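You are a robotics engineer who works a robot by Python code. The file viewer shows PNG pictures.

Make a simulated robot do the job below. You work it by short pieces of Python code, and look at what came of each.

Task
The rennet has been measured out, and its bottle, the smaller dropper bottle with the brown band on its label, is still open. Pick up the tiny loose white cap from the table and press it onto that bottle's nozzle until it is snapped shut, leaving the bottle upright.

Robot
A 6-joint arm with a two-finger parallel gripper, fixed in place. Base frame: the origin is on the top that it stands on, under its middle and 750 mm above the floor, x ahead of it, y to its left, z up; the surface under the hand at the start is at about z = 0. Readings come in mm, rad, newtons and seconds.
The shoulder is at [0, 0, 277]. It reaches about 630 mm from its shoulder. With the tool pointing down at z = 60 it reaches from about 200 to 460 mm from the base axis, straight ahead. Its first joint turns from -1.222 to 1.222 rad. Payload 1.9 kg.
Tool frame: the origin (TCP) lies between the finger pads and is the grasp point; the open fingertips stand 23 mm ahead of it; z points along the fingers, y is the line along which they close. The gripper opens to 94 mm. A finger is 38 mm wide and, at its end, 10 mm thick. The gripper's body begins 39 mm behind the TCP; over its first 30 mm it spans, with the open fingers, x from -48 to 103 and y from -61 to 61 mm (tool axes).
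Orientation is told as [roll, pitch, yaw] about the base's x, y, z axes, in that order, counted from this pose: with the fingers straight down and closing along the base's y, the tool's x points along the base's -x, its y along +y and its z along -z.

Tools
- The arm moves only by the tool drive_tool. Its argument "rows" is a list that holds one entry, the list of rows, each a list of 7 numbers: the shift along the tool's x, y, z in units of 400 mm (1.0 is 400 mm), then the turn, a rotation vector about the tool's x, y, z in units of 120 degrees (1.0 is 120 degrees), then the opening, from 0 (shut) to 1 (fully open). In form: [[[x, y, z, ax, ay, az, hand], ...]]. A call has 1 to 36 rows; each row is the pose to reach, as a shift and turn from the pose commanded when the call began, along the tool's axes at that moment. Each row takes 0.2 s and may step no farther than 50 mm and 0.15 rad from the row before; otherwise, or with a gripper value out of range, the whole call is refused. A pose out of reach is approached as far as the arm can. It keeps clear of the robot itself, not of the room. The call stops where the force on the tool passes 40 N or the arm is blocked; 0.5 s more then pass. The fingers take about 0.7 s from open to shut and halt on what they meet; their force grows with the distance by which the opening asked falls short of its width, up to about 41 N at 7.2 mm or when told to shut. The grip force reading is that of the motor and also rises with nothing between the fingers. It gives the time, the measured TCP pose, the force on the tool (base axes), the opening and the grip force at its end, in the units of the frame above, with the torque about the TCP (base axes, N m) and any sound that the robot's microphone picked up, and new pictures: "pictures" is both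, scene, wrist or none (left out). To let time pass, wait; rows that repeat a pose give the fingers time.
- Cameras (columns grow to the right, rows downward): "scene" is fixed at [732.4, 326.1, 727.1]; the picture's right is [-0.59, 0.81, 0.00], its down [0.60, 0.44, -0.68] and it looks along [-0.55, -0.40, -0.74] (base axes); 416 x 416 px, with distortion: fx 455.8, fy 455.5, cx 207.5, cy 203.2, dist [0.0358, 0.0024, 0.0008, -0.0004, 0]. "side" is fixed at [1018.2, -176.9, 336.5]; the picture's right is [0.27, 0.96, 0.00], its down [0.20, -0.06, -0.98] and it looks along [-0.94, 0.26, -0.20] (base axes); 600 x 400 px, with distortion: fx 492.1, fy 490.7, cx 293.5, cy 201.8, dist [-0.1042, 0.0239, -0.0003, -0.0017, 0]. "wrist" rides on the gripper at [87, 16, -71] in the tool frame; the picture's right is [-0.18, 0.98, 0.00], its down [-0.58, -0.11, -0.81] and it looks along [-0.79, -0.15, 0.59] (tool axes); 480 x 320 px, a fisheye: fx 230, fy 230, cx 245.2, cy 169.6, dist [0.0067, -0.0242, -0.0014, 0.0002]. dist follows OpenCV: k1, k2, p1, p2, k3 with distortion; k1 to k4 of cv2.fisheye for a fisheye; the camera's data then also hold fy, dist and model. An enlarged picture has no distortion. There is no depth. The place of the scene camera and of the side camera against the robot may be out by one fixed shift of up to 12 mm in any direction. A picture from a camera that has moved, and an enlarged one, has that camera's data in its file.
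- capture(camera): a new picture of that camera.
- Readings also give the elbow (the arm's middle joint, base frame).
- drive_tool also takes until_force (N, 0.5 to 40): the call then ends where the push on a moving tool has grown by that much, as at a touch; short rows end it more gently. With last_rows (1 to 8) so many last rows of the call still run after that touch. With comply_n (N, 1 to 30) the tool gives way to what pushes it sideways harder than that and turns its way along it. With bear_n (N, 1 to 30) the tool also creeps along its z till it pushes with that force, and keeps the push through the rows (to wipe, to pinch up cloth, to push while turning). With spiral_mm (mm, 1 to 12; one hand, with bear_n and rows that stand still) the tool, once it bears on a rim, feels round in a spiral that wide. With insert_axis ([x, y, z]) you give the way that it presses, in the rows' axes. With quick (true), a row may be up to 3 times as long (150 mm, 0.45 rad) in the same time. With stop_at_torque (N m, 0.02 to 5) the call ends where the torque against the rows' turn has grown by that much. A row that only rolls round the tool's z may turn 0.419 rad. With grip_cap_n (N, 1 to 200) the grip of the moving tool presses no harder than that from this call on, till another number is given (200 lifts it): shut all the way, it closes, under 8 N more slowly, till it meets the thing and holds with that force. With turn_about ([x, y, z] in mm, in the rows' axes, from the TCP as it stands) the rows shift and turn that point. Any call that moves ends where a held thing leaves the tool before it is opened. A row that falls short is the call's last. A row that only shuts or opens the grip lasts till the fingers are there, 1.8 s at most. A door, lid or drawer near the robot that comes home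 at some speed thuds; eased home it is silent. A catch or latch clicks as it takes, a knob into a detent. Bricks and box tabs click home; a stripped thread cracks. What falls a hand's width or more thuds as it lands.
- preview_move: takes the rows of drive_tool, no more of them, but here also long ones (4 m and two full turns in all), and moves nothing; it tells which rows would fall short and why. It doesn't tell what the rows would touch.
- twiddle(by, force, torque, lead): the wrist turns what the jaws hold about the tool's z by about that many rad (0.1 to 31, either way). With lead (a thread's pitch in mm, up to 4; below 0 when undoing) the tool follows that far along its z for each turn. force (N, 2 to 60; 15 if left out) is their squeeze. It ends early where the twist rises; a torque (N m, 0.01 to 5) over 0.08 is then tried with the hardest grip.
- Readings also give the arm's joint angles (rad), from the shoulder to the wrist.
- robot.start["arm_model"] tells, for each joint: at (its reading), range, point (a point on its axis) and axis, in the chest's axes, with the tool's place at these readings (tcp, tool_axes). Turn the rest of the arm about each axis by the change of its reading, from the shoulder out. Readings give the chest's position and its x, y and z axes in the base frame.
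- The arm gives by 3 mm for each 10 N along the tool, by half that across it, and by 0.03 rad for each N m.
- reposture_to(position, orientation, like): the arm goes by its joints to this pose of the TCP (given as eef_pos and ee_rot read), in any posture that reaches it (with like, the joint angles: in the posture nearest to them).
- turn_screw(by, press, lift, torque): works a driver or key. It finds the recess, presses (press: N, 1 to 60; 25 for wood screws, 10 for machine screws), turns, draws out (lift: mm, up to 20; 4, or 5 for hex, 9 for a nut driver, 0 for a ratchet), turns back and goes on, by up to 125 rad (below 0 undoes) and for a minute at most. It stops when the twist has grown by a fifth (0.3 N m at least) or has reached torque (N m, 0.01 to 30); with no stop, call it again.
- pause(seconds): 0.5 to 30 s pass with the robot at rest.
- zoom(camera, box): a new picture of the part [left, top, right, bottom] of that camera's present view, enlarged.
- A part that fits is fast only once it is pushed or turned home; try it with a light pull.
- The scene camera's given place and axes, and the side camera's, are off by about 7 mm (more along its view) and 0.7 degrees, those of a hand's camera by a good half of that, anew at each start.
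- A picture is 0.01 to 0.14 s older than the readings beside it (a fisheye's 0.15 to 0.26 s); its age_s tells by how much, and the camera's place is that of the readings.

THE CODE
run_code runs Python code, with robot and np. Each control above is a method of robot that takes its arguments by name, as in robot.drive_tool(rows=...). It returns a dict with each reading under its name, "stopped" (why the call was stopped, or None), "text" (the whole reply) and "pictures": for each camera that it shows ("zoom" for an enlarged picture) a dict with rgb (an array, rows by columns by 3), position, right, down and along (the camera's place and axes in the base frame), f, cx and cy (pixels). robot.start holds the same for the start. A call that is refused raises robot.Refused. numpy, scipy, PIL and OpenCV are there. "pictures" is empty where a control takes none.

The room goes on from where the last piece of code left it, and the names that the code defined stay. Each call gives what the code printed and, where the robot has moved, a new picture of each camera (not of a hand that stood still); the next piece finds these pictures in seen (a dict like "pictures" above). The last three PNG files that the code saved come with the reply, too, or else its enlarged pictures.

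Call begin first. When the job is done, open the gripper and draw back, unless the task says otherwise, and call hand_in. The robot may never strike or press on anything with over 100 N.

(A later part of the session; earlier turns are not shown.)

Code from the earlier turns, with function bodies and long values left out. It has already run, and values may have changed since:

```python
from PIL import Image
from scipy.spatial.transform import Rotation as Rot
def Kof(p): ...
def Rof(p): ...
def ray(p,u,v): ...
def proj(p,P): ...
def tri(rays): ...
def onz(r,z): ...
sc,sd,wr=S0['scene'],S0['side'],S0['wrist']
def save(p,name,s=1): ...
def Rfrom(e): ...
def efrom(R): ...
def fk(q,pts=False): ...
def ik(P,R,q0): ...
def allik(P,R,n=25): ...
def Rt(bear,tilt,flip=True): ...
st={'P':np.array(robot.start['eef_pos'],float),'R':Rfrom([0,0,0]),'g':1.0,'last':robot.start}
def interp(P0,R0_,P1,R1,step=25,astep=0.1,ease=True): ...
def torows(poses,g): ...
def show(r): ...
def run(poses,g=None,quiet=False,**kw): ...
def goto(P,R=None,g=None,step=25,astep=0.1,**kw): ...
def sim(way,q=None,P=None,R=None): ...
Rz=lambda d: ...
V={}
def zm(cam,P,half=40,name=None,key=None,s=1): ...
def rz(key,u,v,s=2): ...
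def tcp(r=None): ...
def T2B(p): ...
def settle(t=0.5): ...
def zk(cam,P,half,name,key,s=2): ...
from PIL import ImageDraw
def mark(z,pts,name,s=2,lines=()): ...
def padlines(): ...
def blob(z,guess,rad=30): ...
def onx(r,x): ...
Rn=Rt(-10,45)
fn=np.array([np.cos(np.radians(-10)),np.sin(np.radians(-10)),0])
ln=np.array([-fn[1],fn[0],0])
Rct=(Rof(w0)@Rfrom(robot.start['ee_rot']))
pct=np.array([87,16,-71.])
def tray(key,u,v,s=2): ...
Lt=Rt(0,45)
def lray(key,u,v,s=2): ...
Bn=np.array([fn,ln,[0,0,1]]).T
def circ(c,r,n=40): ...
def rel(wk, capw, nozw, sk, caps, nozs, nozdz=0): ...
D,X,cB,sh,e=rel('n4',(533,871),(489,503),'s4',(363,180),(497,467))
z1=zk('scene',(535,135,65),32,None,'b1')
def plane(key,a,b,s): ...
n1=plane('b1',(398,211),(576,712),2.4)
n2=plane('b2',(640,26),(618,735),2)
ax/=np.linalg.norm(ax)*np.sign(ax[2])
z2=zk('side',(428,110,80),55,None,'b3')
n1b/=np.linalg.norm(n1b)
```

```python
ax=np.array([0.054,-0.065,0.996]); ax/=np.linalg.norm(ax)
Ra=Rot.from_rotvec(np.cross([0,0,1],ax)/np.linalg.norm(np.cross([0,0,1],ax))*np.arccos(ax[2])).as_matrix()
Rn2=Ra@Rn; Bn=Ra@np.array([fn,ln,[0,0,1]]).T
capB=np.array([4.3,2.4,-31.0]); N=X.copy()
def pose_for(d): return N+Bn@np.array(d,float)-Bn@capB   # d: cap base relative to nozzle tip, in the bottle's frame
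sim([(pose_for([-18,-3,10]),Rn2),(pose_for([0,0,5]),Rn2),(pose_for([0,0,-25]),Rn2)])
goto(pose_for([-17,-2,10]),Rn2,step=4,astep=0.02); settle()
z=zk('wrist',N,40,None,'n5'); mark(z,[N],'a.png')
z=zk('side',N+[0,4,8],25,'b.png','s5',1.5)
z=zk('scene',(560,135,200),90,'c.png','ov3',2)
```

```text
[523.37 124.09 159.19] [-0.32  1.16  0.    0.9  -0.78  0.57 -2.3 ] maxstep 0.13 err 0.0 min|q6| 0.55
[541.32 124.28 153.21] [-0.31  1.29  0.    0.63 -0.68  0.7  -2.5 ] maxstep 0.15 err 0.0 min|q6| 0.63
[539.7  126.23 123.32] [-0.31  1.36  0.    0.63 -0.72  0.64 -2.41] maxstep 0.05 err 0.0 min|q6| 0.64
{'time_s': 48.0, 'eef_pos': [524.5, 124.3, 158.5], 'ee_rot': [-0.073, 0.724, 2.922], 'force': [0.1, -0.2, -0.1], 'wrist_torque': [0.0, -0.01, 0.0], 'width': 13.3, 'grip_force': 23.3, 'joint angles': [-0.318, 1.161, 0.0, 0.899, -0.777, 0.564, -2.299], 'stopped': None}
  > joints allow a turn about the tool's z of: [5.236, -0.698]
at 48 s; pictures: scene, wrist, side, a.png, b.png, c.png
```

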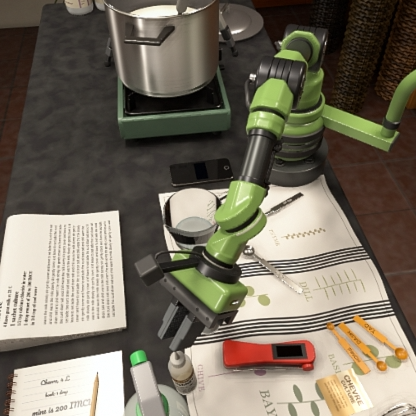

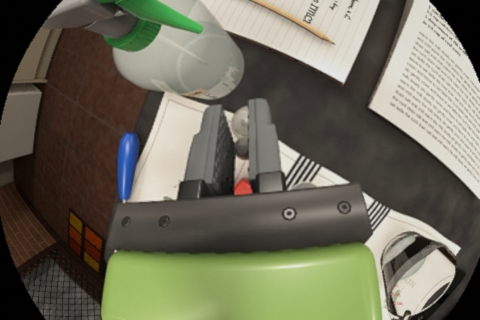

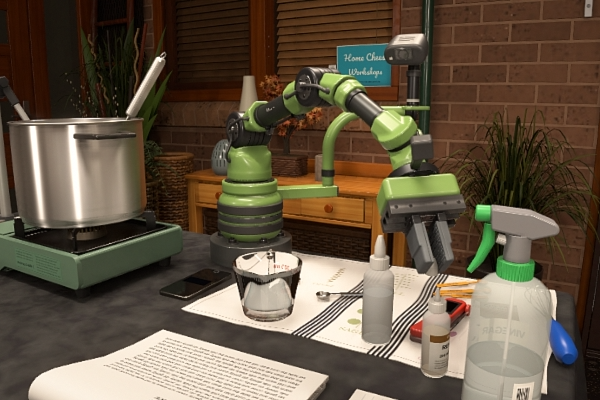

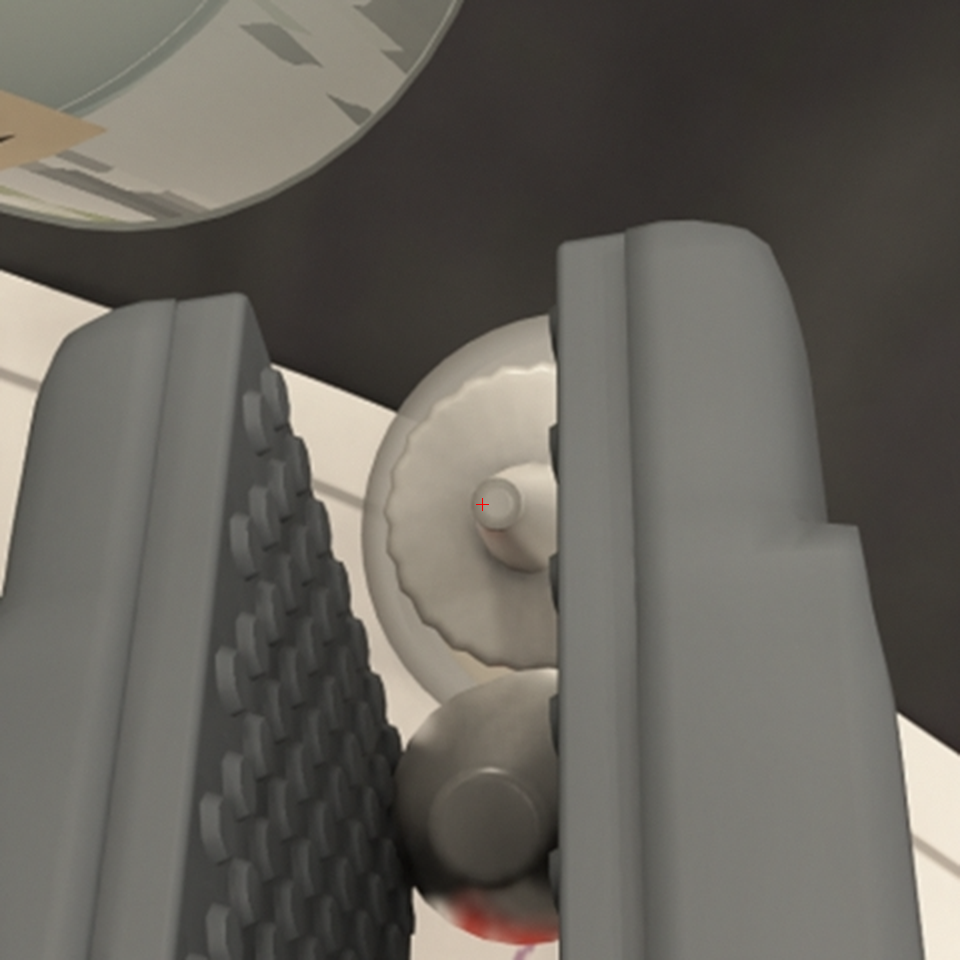

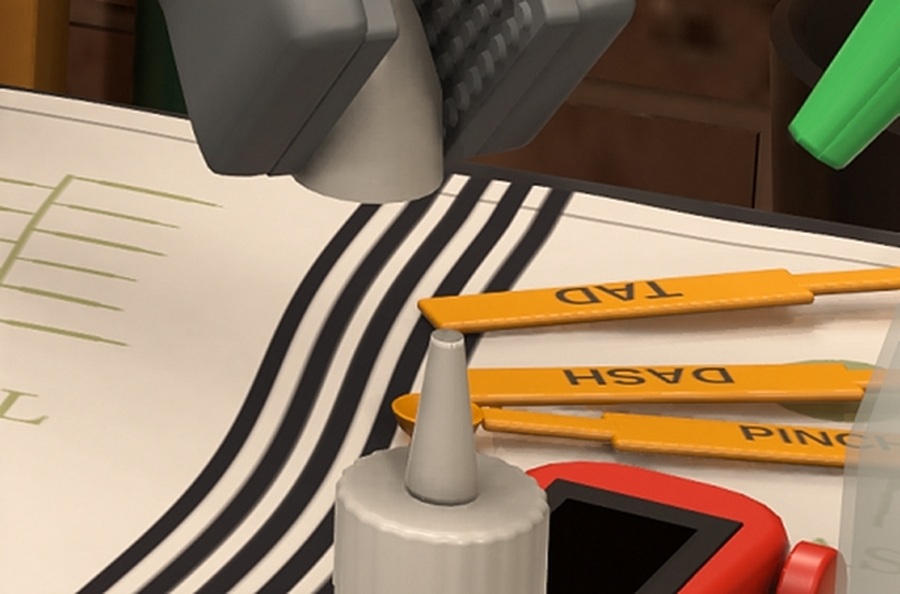

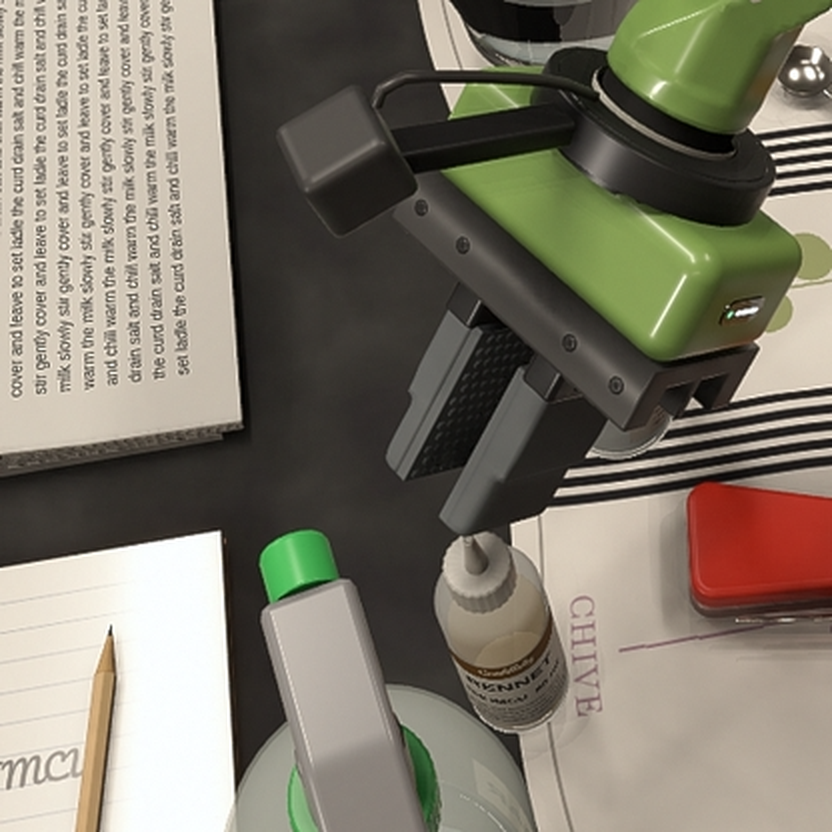

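```python
D,X,cB,sh,e=rel('n5',(484,826),(497,504),'s5',(367,176),(448,337)); print(D,X,cB,sh,e)
print('collar ctr',onz(lray('n5',540,518),-31+D[2]-17.5),'tip',onz(lray('n5',497,504),-31+D[2]))
def tcirc(c,r,n=40): return [np.array(c)+r*(Bn@np.array([np.cos(a),np.sin(a),0])) for a in np.linspace(0,2*np.pi,n)]
mark(V['s5'],[cB-sh,X-sh],'c.png',1.5,[tcirc(cB-sh,7.6),tcirc(X-sh-17.5*ax,10.7),tcirc(X-sh,1.7)])
N=X.copy(); capB=Bn.T@(cB-st['P']); print(capB)
goto(pose_for([0,0,9]),Rn2,step=4,quiet=True)
goto(pose_for([0,0,4]),Rn2,step=2); settle()
z=zk('wrist',N,30,'a.png','n6')
z=zk('side',N+[0,4,2],20,'b.png','s6',1.5)
```

```text
[ 16.9    1.94 -10.45] [543.95 128.42 116.75] [527.56 128.73 128.15] [-0.9  -3.85 -3.67] [0.3294037918201898, 0.32940379182025925]
collar ctr [ 20.98   3.84 -58.95] tip [ 21.13   4.22 -41.45]
[  4.32   2.6  -31.  ]
{'time_s': 51.0, 'eef_pos': [541.2, 123.2, 151.0], 'ee_rot': [-0.074, 0.721, 2.92], 'force': [-0.1, 1.1, -0.4], 'wrist_torque': [-0.03, 0.0, -0.01], 'width': 13.3, 'grip_force': 25.1, 'joint angles': [-0.305, 1.29, 0.0, 0.642, -0.682, 0.681, -2.482], 'stopped': None}
  > joints allow a turn about the tool's z of: [5.411, -0.524]
at 52 s; pictures: scene, wrist, side, c.png, a.png, b.png
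```

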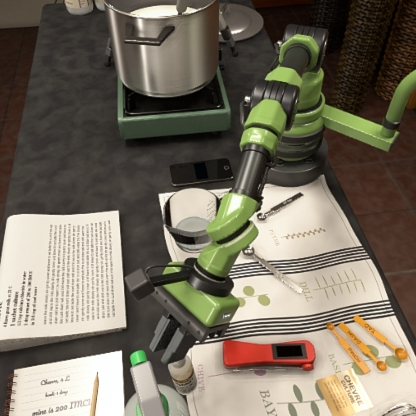

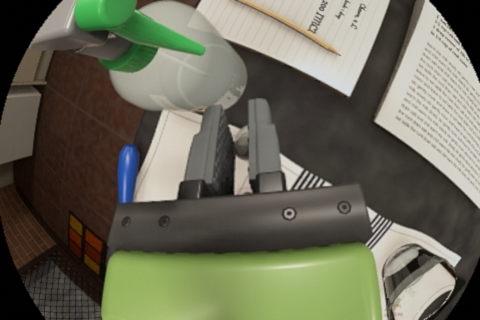

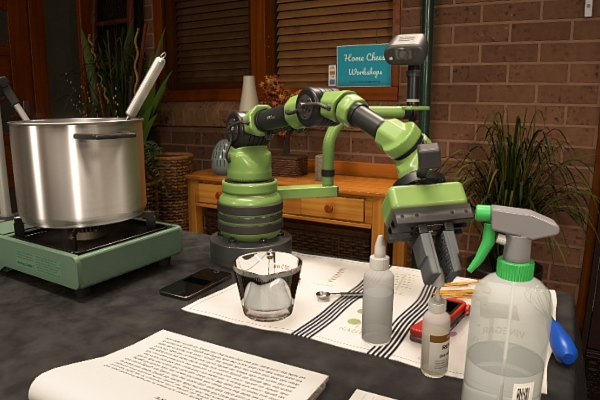

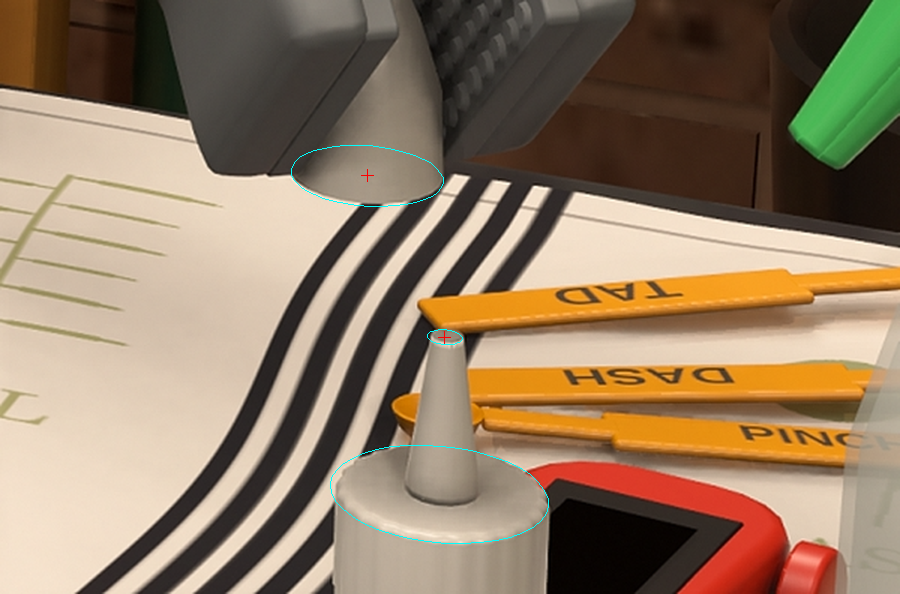

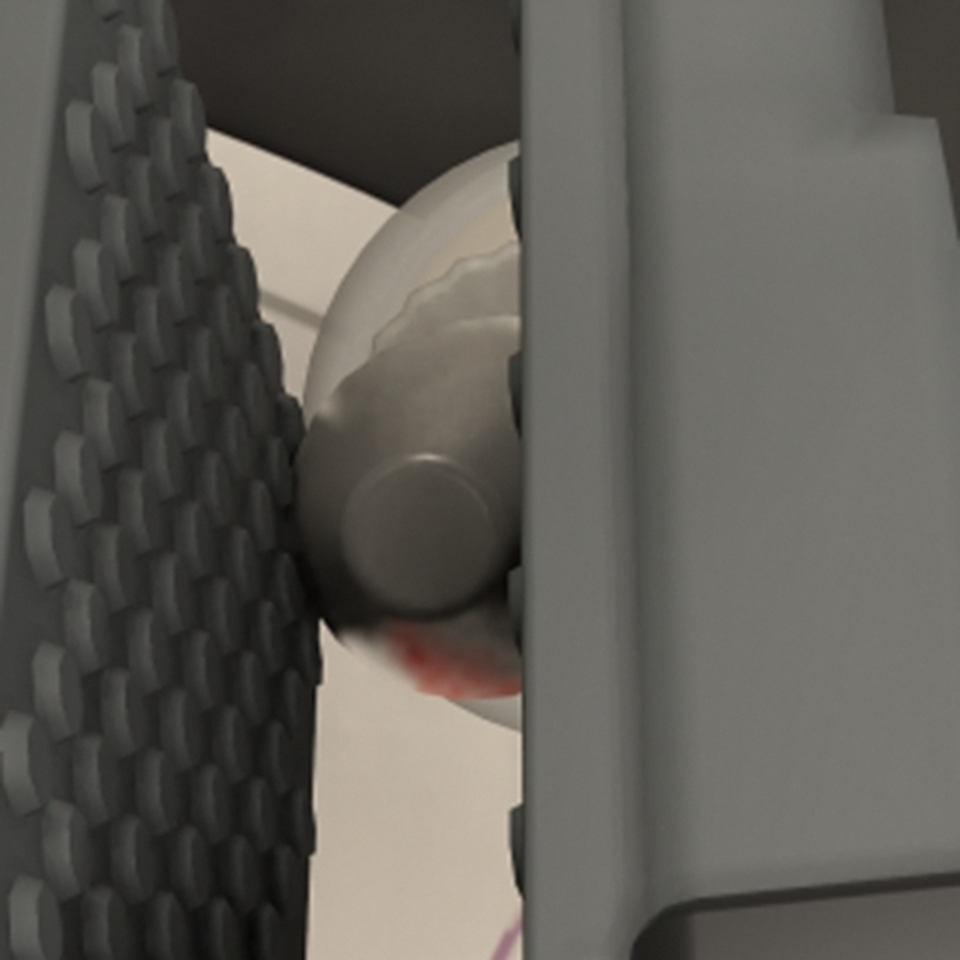

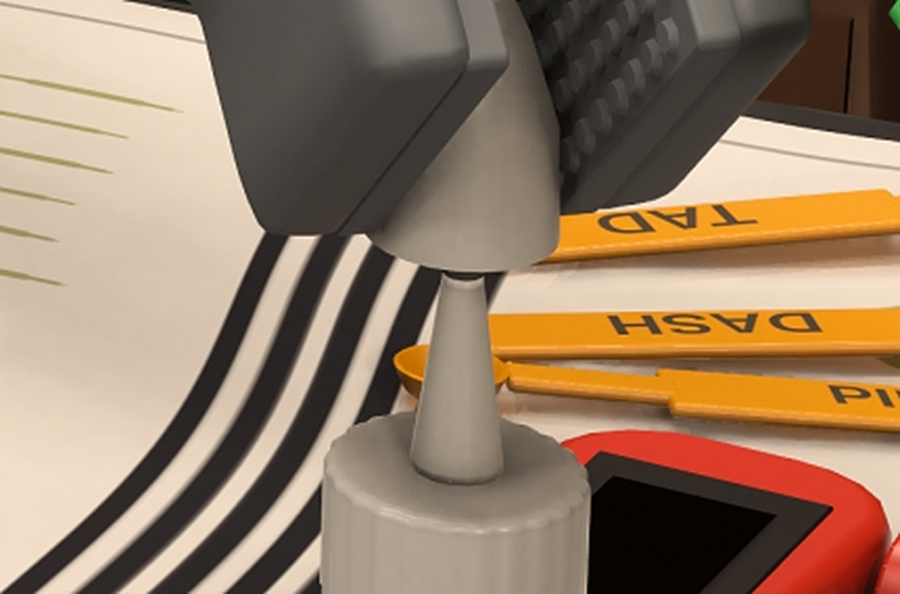

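```python
def lproj(key,pL,s=2):
    p=V[key]; c=Rct@(Lt.T@np.array(pL,float)-pct)
    return (np.array([p['cx']+p['f']*c[0]/c[2],p['cy']+p['f']*c[1]/c[2]])+.5)*s-.5
def lmark(key,circles,name,s=2):
    z=V[key]; im=Image.fromarray(z['rgb']); im=im.resize((im.width*s,im.height*s),Image.LANCZOS); d=ImageDraw.Draw(im)
    for c,r in circles: d.line([tuple(lproj(key,P,s)) for P in circ(c,r,60)],fill=(0,255,255))
    im.save(name)
lmark('n5',[(np.array([21.13,4.22,-41.45-17.5]),10.7),(capB,7.6),(capB+[0,0,10],7.5),(capB+[0,0,21.5],2.9),(np.array([21.13,4.22,-41.45-42]),17)],'a.png')
lmark('n6',[(capB+[0,0,-3.2-17.5],10.7),(capB,7.6),(capB+[0,0,10],7.5),(capB+[0,0,21.5],2.9),(capB+[0,0,-3.2-42],17)],'b.png')
```

```text
at 52 s; pictures: a.png, b.png
```

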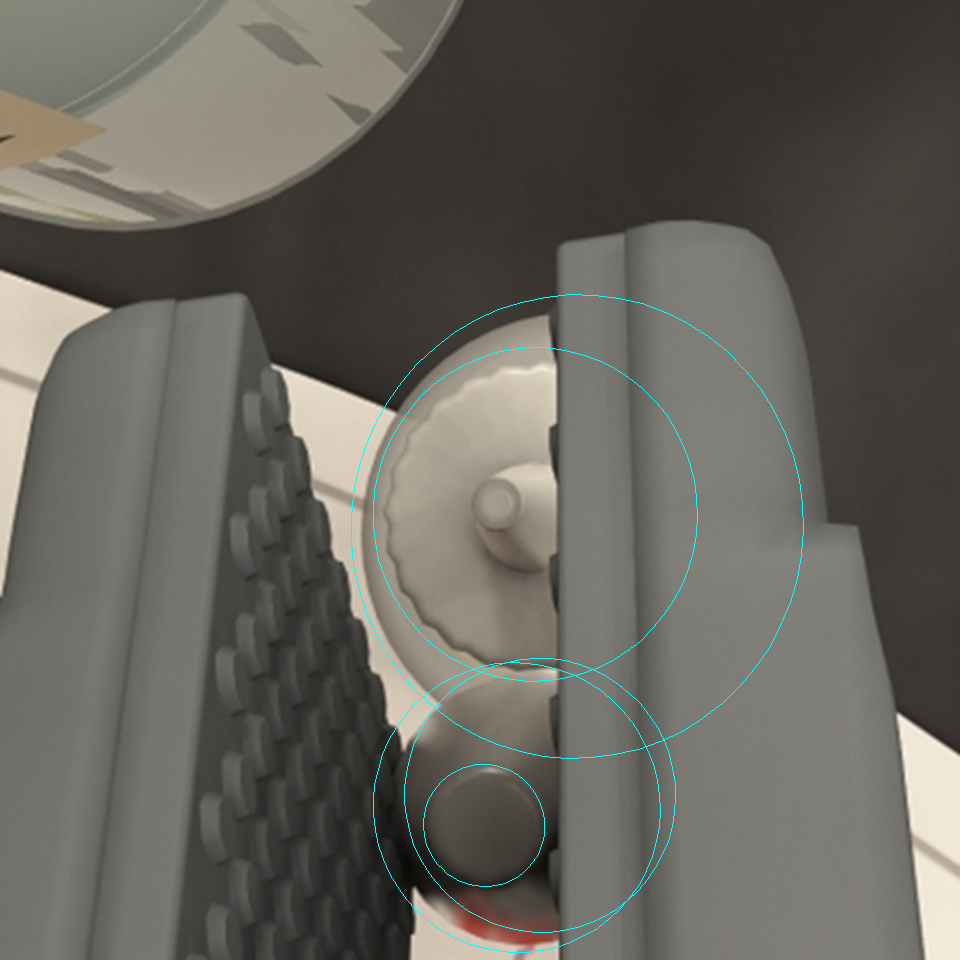

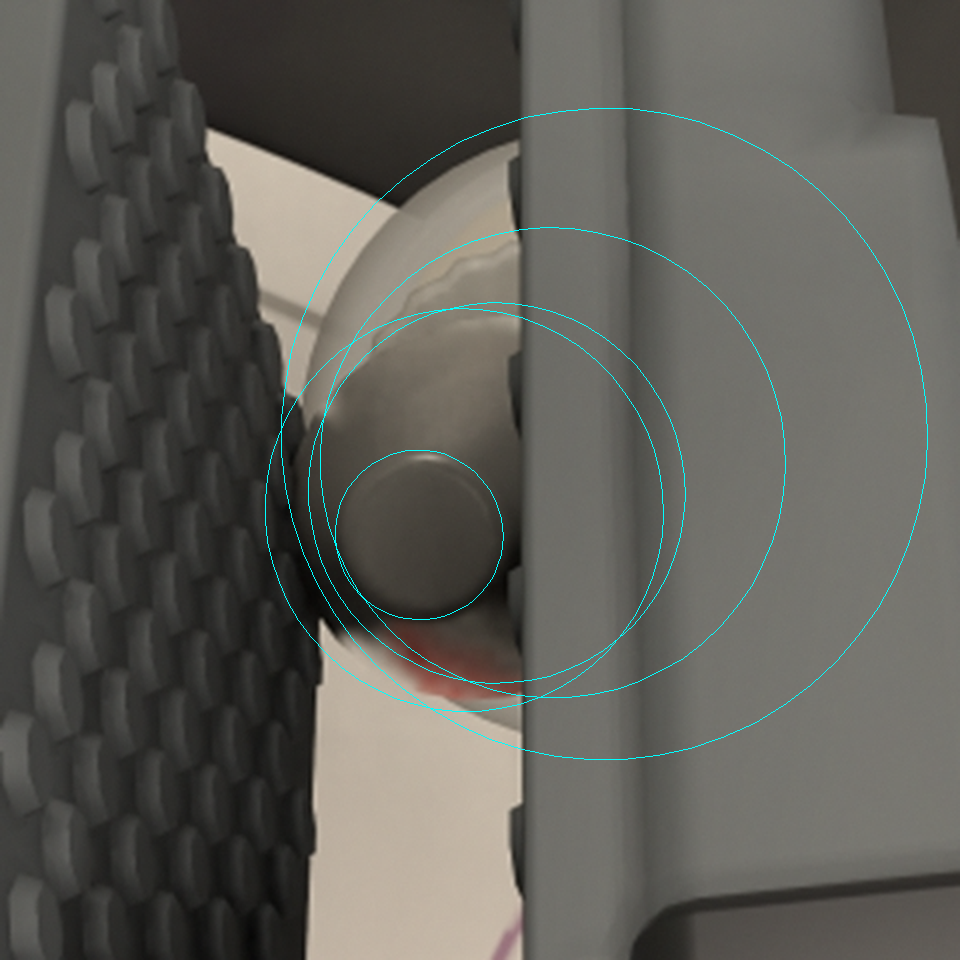

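```python
def depth(): return Bn.T@(np.array(st['last']['eef_pos'])+Bn@capB-N)
r=goto(pose_for([0,0,-8]),Rn2,step=1,until_force=2.5)
show(settle()); print(depth())
z=zk('side',N+[0,4,-8],20,'a.png','s7',1.5)
z=zk('wrist',N,30,'b.png','n7')
```

```text
{'time_s': 54.4, 'eef_pos': [540.5, 124.6, 141.1], 'ee_rot': [-0.072, 0.726, 2.92], 'force': [-0.5, -0.3, 0.0], 'wrist_torque': [0.04, -0.01, 0.03], 'width': 13.3, 'grip_force': 24.6, 'joint angles': [-0.307, 1.312, 0.0, 0.646, -0.696, 0.654, -2.449], 'stopped': None}
  > joints allow a turn about the tool's z of: [5.411, -0.524]
{'time_s': 54.9, 'eef_pos': [540.5, 124.6, 141.1], 'ee_rot': [-0.072, 0.726, 2.92], 'force': [-0.3, -0.1, 0.0], 'wrist_torque': [-0.01, 0.01, -0.02], 'width': 13.3, 'grip_force': 24.7, 'joint angles': [-0.307, 1.314, 0.0, 0.646, -0.696, 0.654, -2.449], 'stopped': None}
  > mean force: [-0.06, 0.17, -0.1]
[ 0.02 -0.43 -6.68]
at 55 s; pictures: scene, wrist, side, a.png, b.png
```

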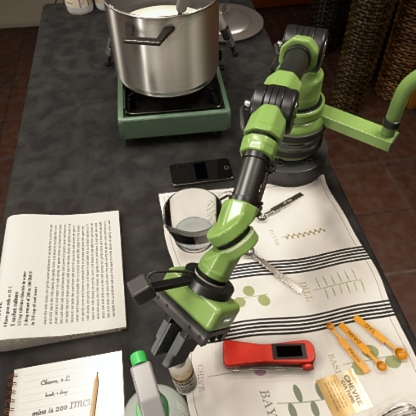

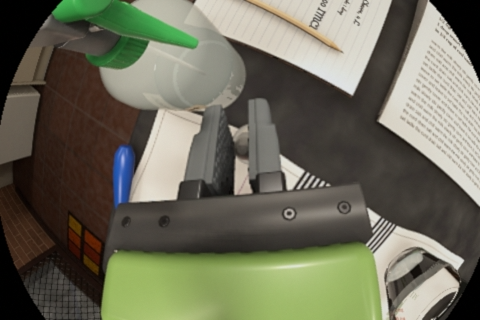

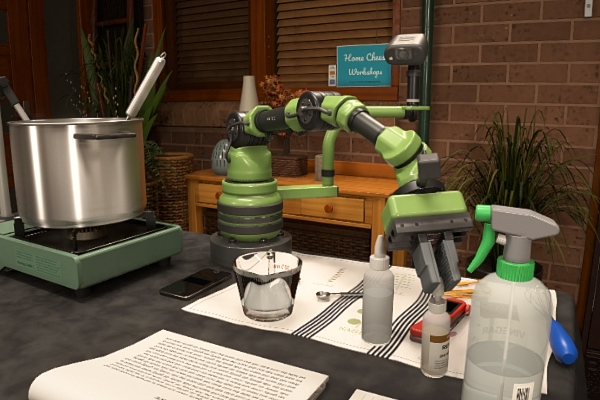

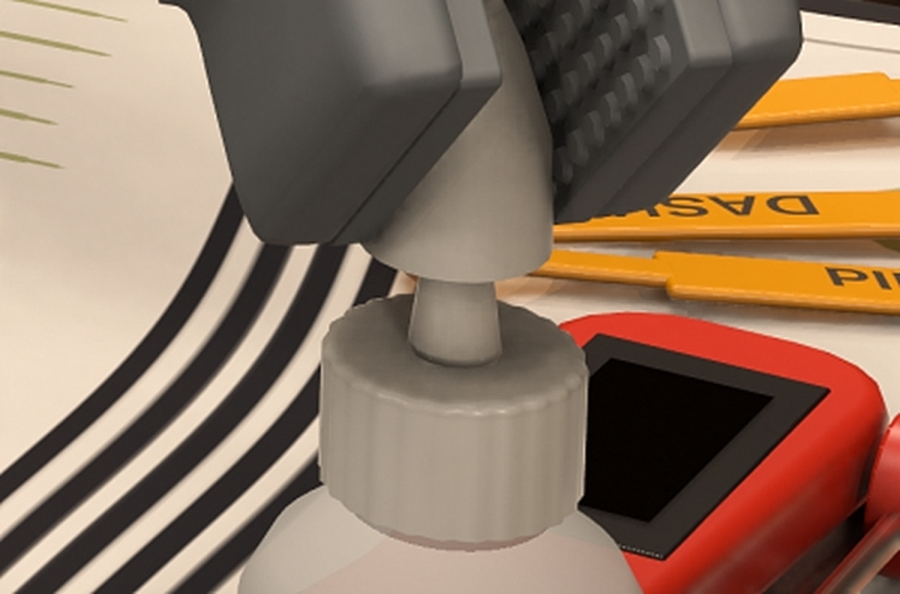

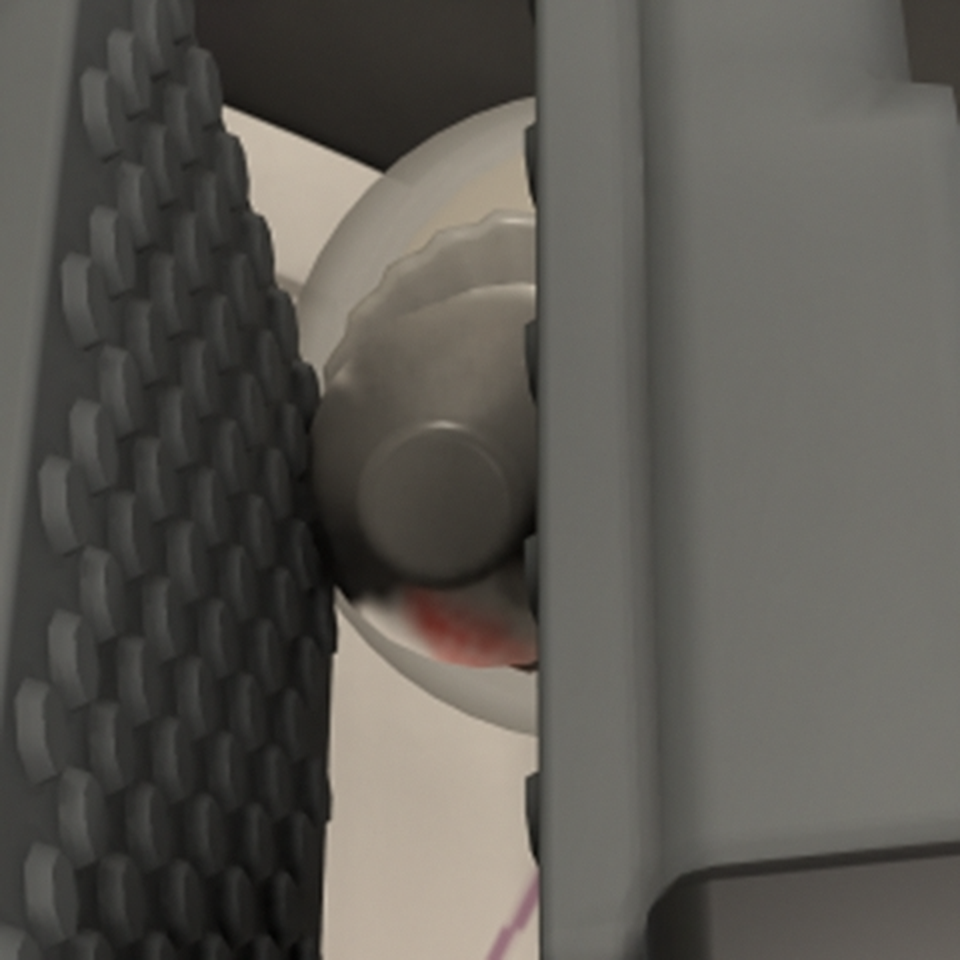

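```python
def extra(r): return [l for l in r['text'].split('\n') if l.split(':')[0] not in ('time_s','eef_pos','ee_rot','force','wrist_torque','width','grip_force','joint angles','elbow','chest position','chest axes','mean force') and not l.startswith('joints allow')]
print(st['last'].keys())
dcur=-8
def stepdown(dd,lat=(0,0)):
    global dcur
    dcur-=dd; P=pose_for([lat[0],lat[1],dcur])
    r=run([(P,Rn2)],quiet=True); ex=extra(r); r=settle(); ex+=extra(r)
    F=Bn.T@np.array(r.get('mean force',r['force']))
    print(dcur,depth(),'F',F,'T',r['wrist_torque'],r['width'],ex)
    return F,ex
for i in range(12):
    F,ex=stepdown(1)
    if np.linalg.norm(F)>3 or ex: break
z=zk('side',N+[0,4,-12],20,'a.png','s8',1.5)
z=zk('wrist',N,30,'b.png','n8')
```

```text
dict_keys(['stopped', 'text', 'time_s', 'eef_pos', 'ee_rot', 'force', 'mean force', 'wrist_torque', 'width', 'grip_force', 'joint angles', 'elbow', 'chest position', 'chest axes', 'pictures'])
-9 [-0.76 -0.78 -9.92] F [ 0.02 -0.31  0.14] T [0.02, 0.06, 0.02] 13.3 []
-10 [ -0.17   0.09 -10.53] F [ 0.47 -0.09 -0.23] T [0.0, 0.01, -0.03] 13.3 []
-11 [  0.15  -0.57 -10.58] F [-0.16  0.12  0.3 ] T [-0.01, -0.04, -0.02] 13.3 []
-12 [  0.75  -0.13 -11.77] F [-0.03  0.77  0.46] T [-0.02, 0.02, 0.0] 13.3 []
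-13 [  0.65  -0.5  -12.36] F [ 0.35 -0.07  0.14] T [0.01, 0.0, -0.02] 13.3 []
-14 [  0.62   0.11 -13.9 ] F [ 0.37 -0.19 -0.24] T [0.0, -0.01, 0.0] 13.3 []
-15 [  0.24  -0.5  -15.99] F [-0.04  0.47 -0.06] T [-0.01, -0.02, 0.01] 13.3 []
-16 [ -0.25  -0.52 -16.43] F [-0.32  0.09  0.06] T [0.0, 0.02, 0.01] 13.3 []
-17 [  0.27  -0.28 -17.31] F [0.27 0.37 0.9 ] T [-0.01, -0.01, 0.02] 13.3 []
-18 [  0.24  -0.09 -17.42] F [-0.62  0.12  2.77] T [0.02, 0.0, 0.03] 13.3 []
-19 [  0.31   0.12 -17.53] F [-0.26  0.51  4.45] T [0.03, 0.0, 0.0] 13.3 []
at 66 s; pictures: scene, wrist, side, a.png, b.png
```

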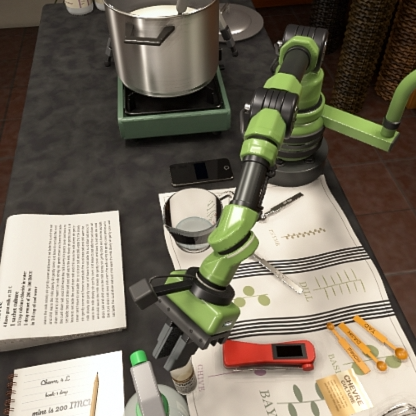

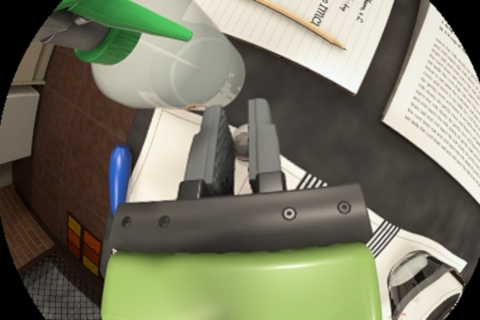

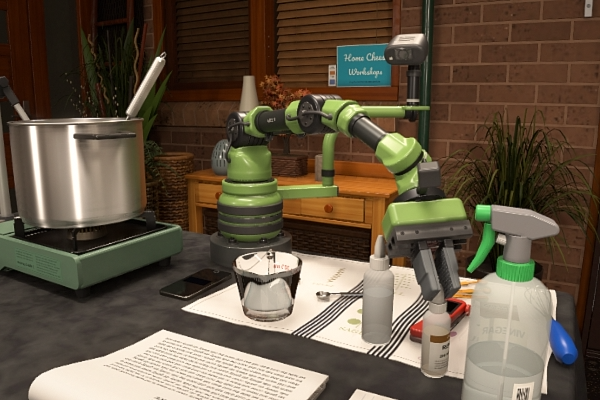

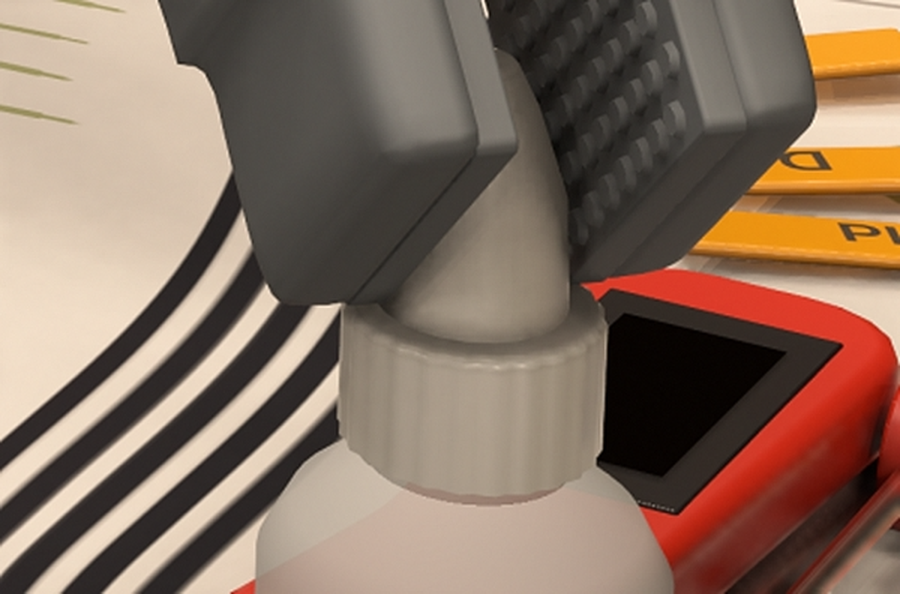

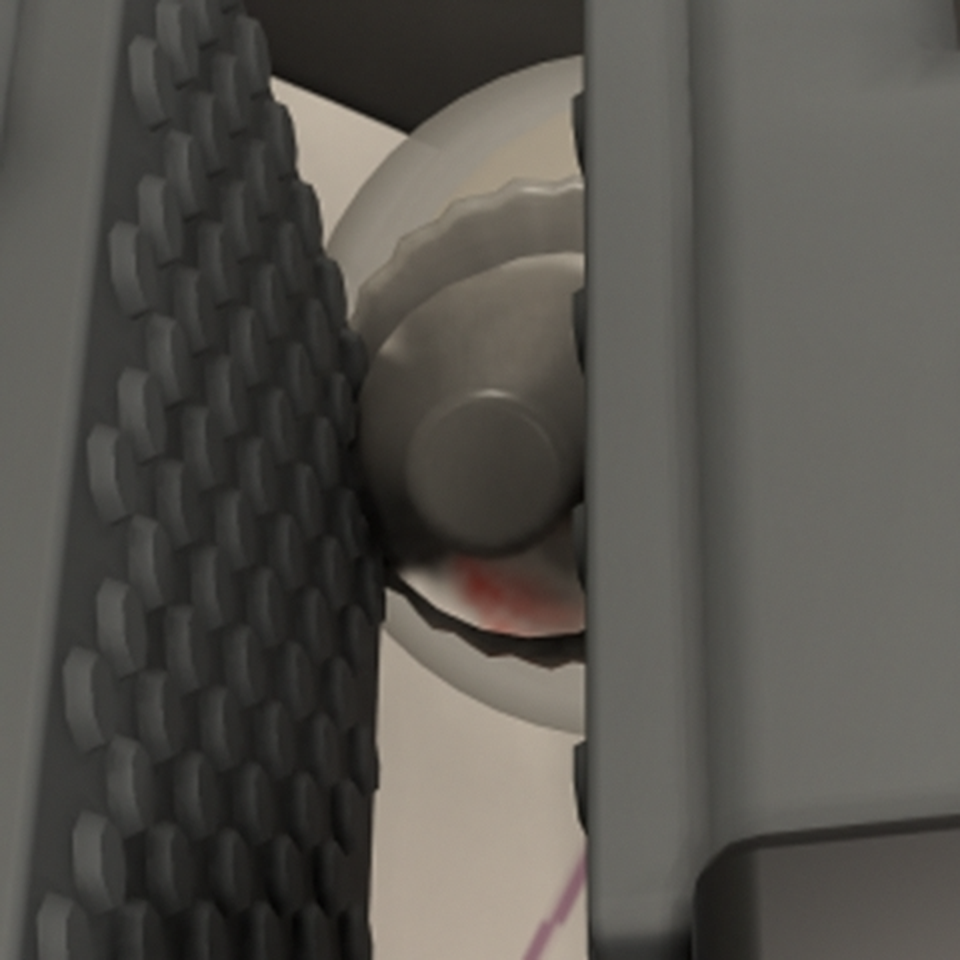

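```python
for i in range(8):
    F,ex=stepdown(1)
    if F[2]>17 or np.hypot(F[0],F[1])>4 or ex: break
z=zk('side',N+[0,4,-12],20,'a.png','s9',1.5)
z=zk('wrist',N,30,'b.png','n9')
z=zk('side',(538,133,62),45,'c.png','b4',1.5)
```

```text
-20 [ -0.04   0.89 -17.29] F [-0.51  0.58  5.98] T [0.01, 0.01, -0.01] 13.3 []
OFF [0.22 0.64 3.64]
-21 [ -0.13   0.86 -17.4 ] F [-0.82  0.2   8.1 ] T [0.01, 0.01, -0.03] 13.3 []
OFF [0.27 0.57 4.64]
-22 [ -0.23   0.85 -17.4 ] F [-0.66  0.26  7.65] T [-0.06, 0.0, 0.0] 13.3 ['heard: snap']
at 68 s; pictures: scene, wrist, side, a.png, b.png, c.png
```

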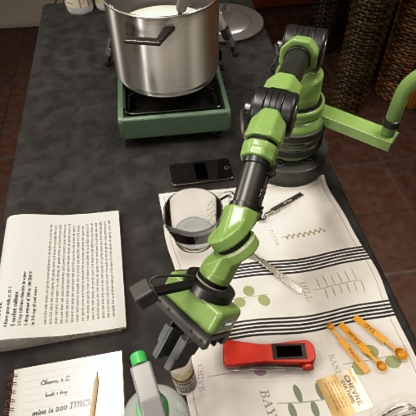

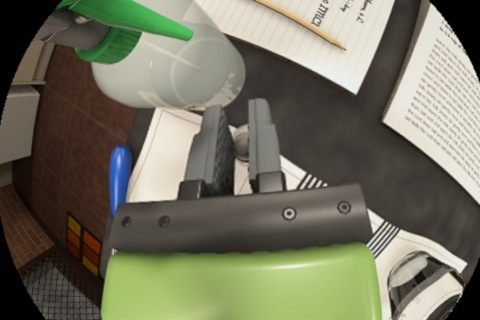

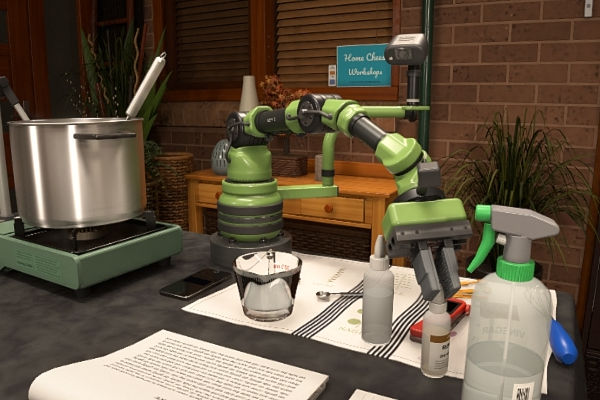

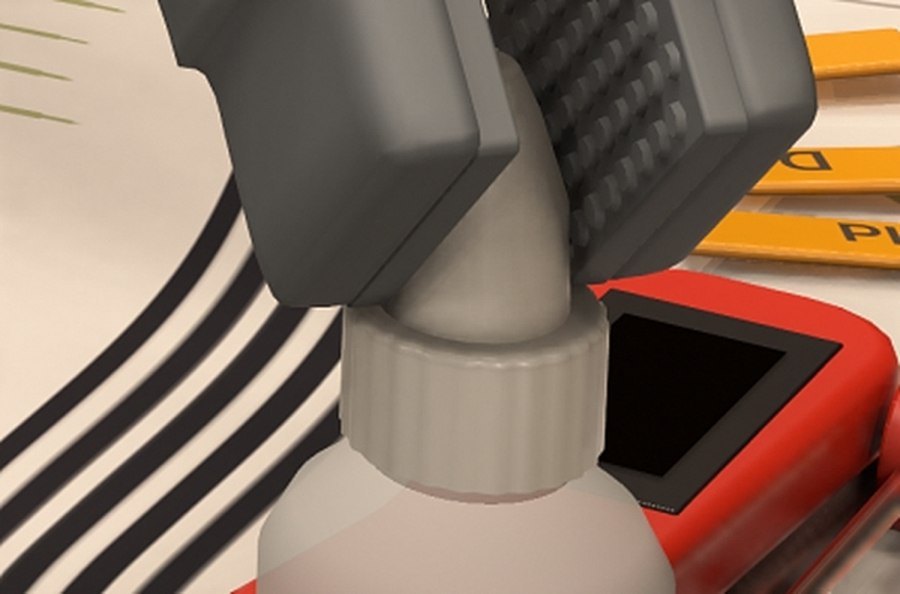

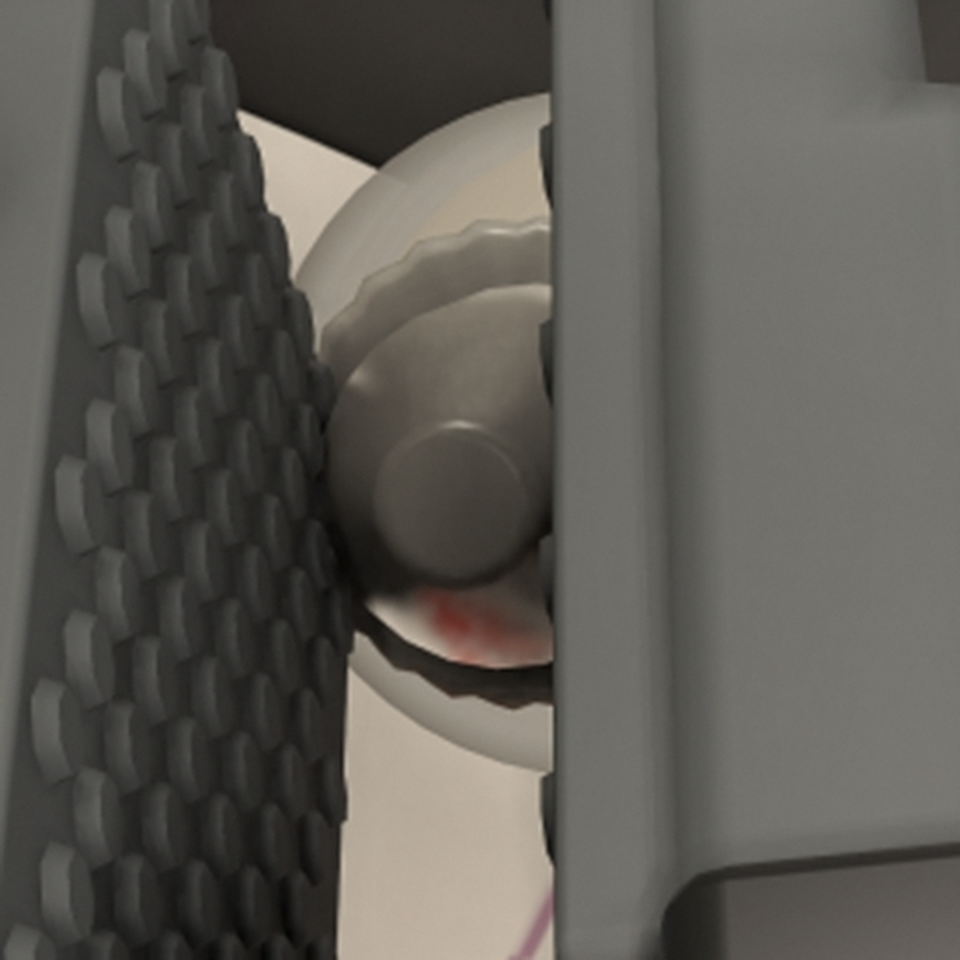

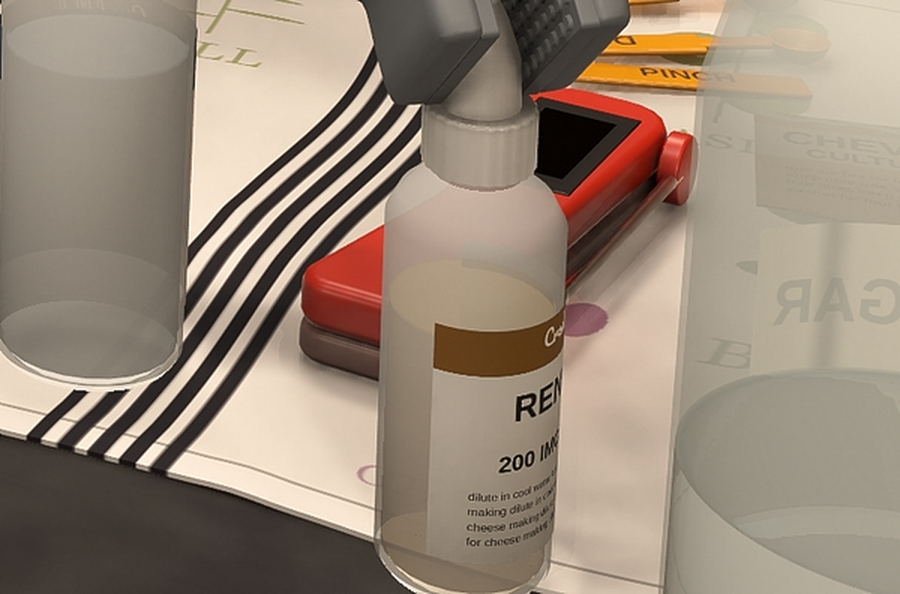

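```python
for d in (2,1.5,1.2,1,1,1.3):
    F,ex=stepdown(-d)
    if F[2]<-2.5 or ex: break
z=zk('side',N+[0,4,-12],20,'a.png','s10',1.5)
z=zk('side',(538,133,62),50,'b.png','b5',1.5)
z=zk('scene',(535,135,40),40,'c.png','b6',2)
```

```text
OFF [-0.14  0.7   2.75]
-20 [ -0.43   0.82 -17.31] F [0.13 0.14 6.71] T [-0.04, -0.09, 0.0] 13.3 []
-18.5 [  0.03   1.01 -17.1 ] F [-0.05 -0.03  2.65] T [-0.06, -0.09, -0.01] 13.3 []
-17.3 [ -0.84  -0.97 -17.04] F [0.42 0.46 1.36] T [-0.02, -0.05, 0.0] 13.3 []
-16.3 [ -0.45  -1.48 -15.08] F [-0.04 -0.06 -0.79] T [0.0, -0.02, 0.02] 13.3 []
-15.3 [  0.18  -0.81 -15.78] F [ 0.18 -0.65 -0.48] T [0.0, -0.02, 0.02] 13.3 []
-14.0 [  0.83  -1.07 -13.82] F [-0.29 -0.4  -0.96] T [0.0, -0.02, 0.02] 13.3 []
at 74 s; pictures: scene, wrist, side, a.png, b.png, c.png
```

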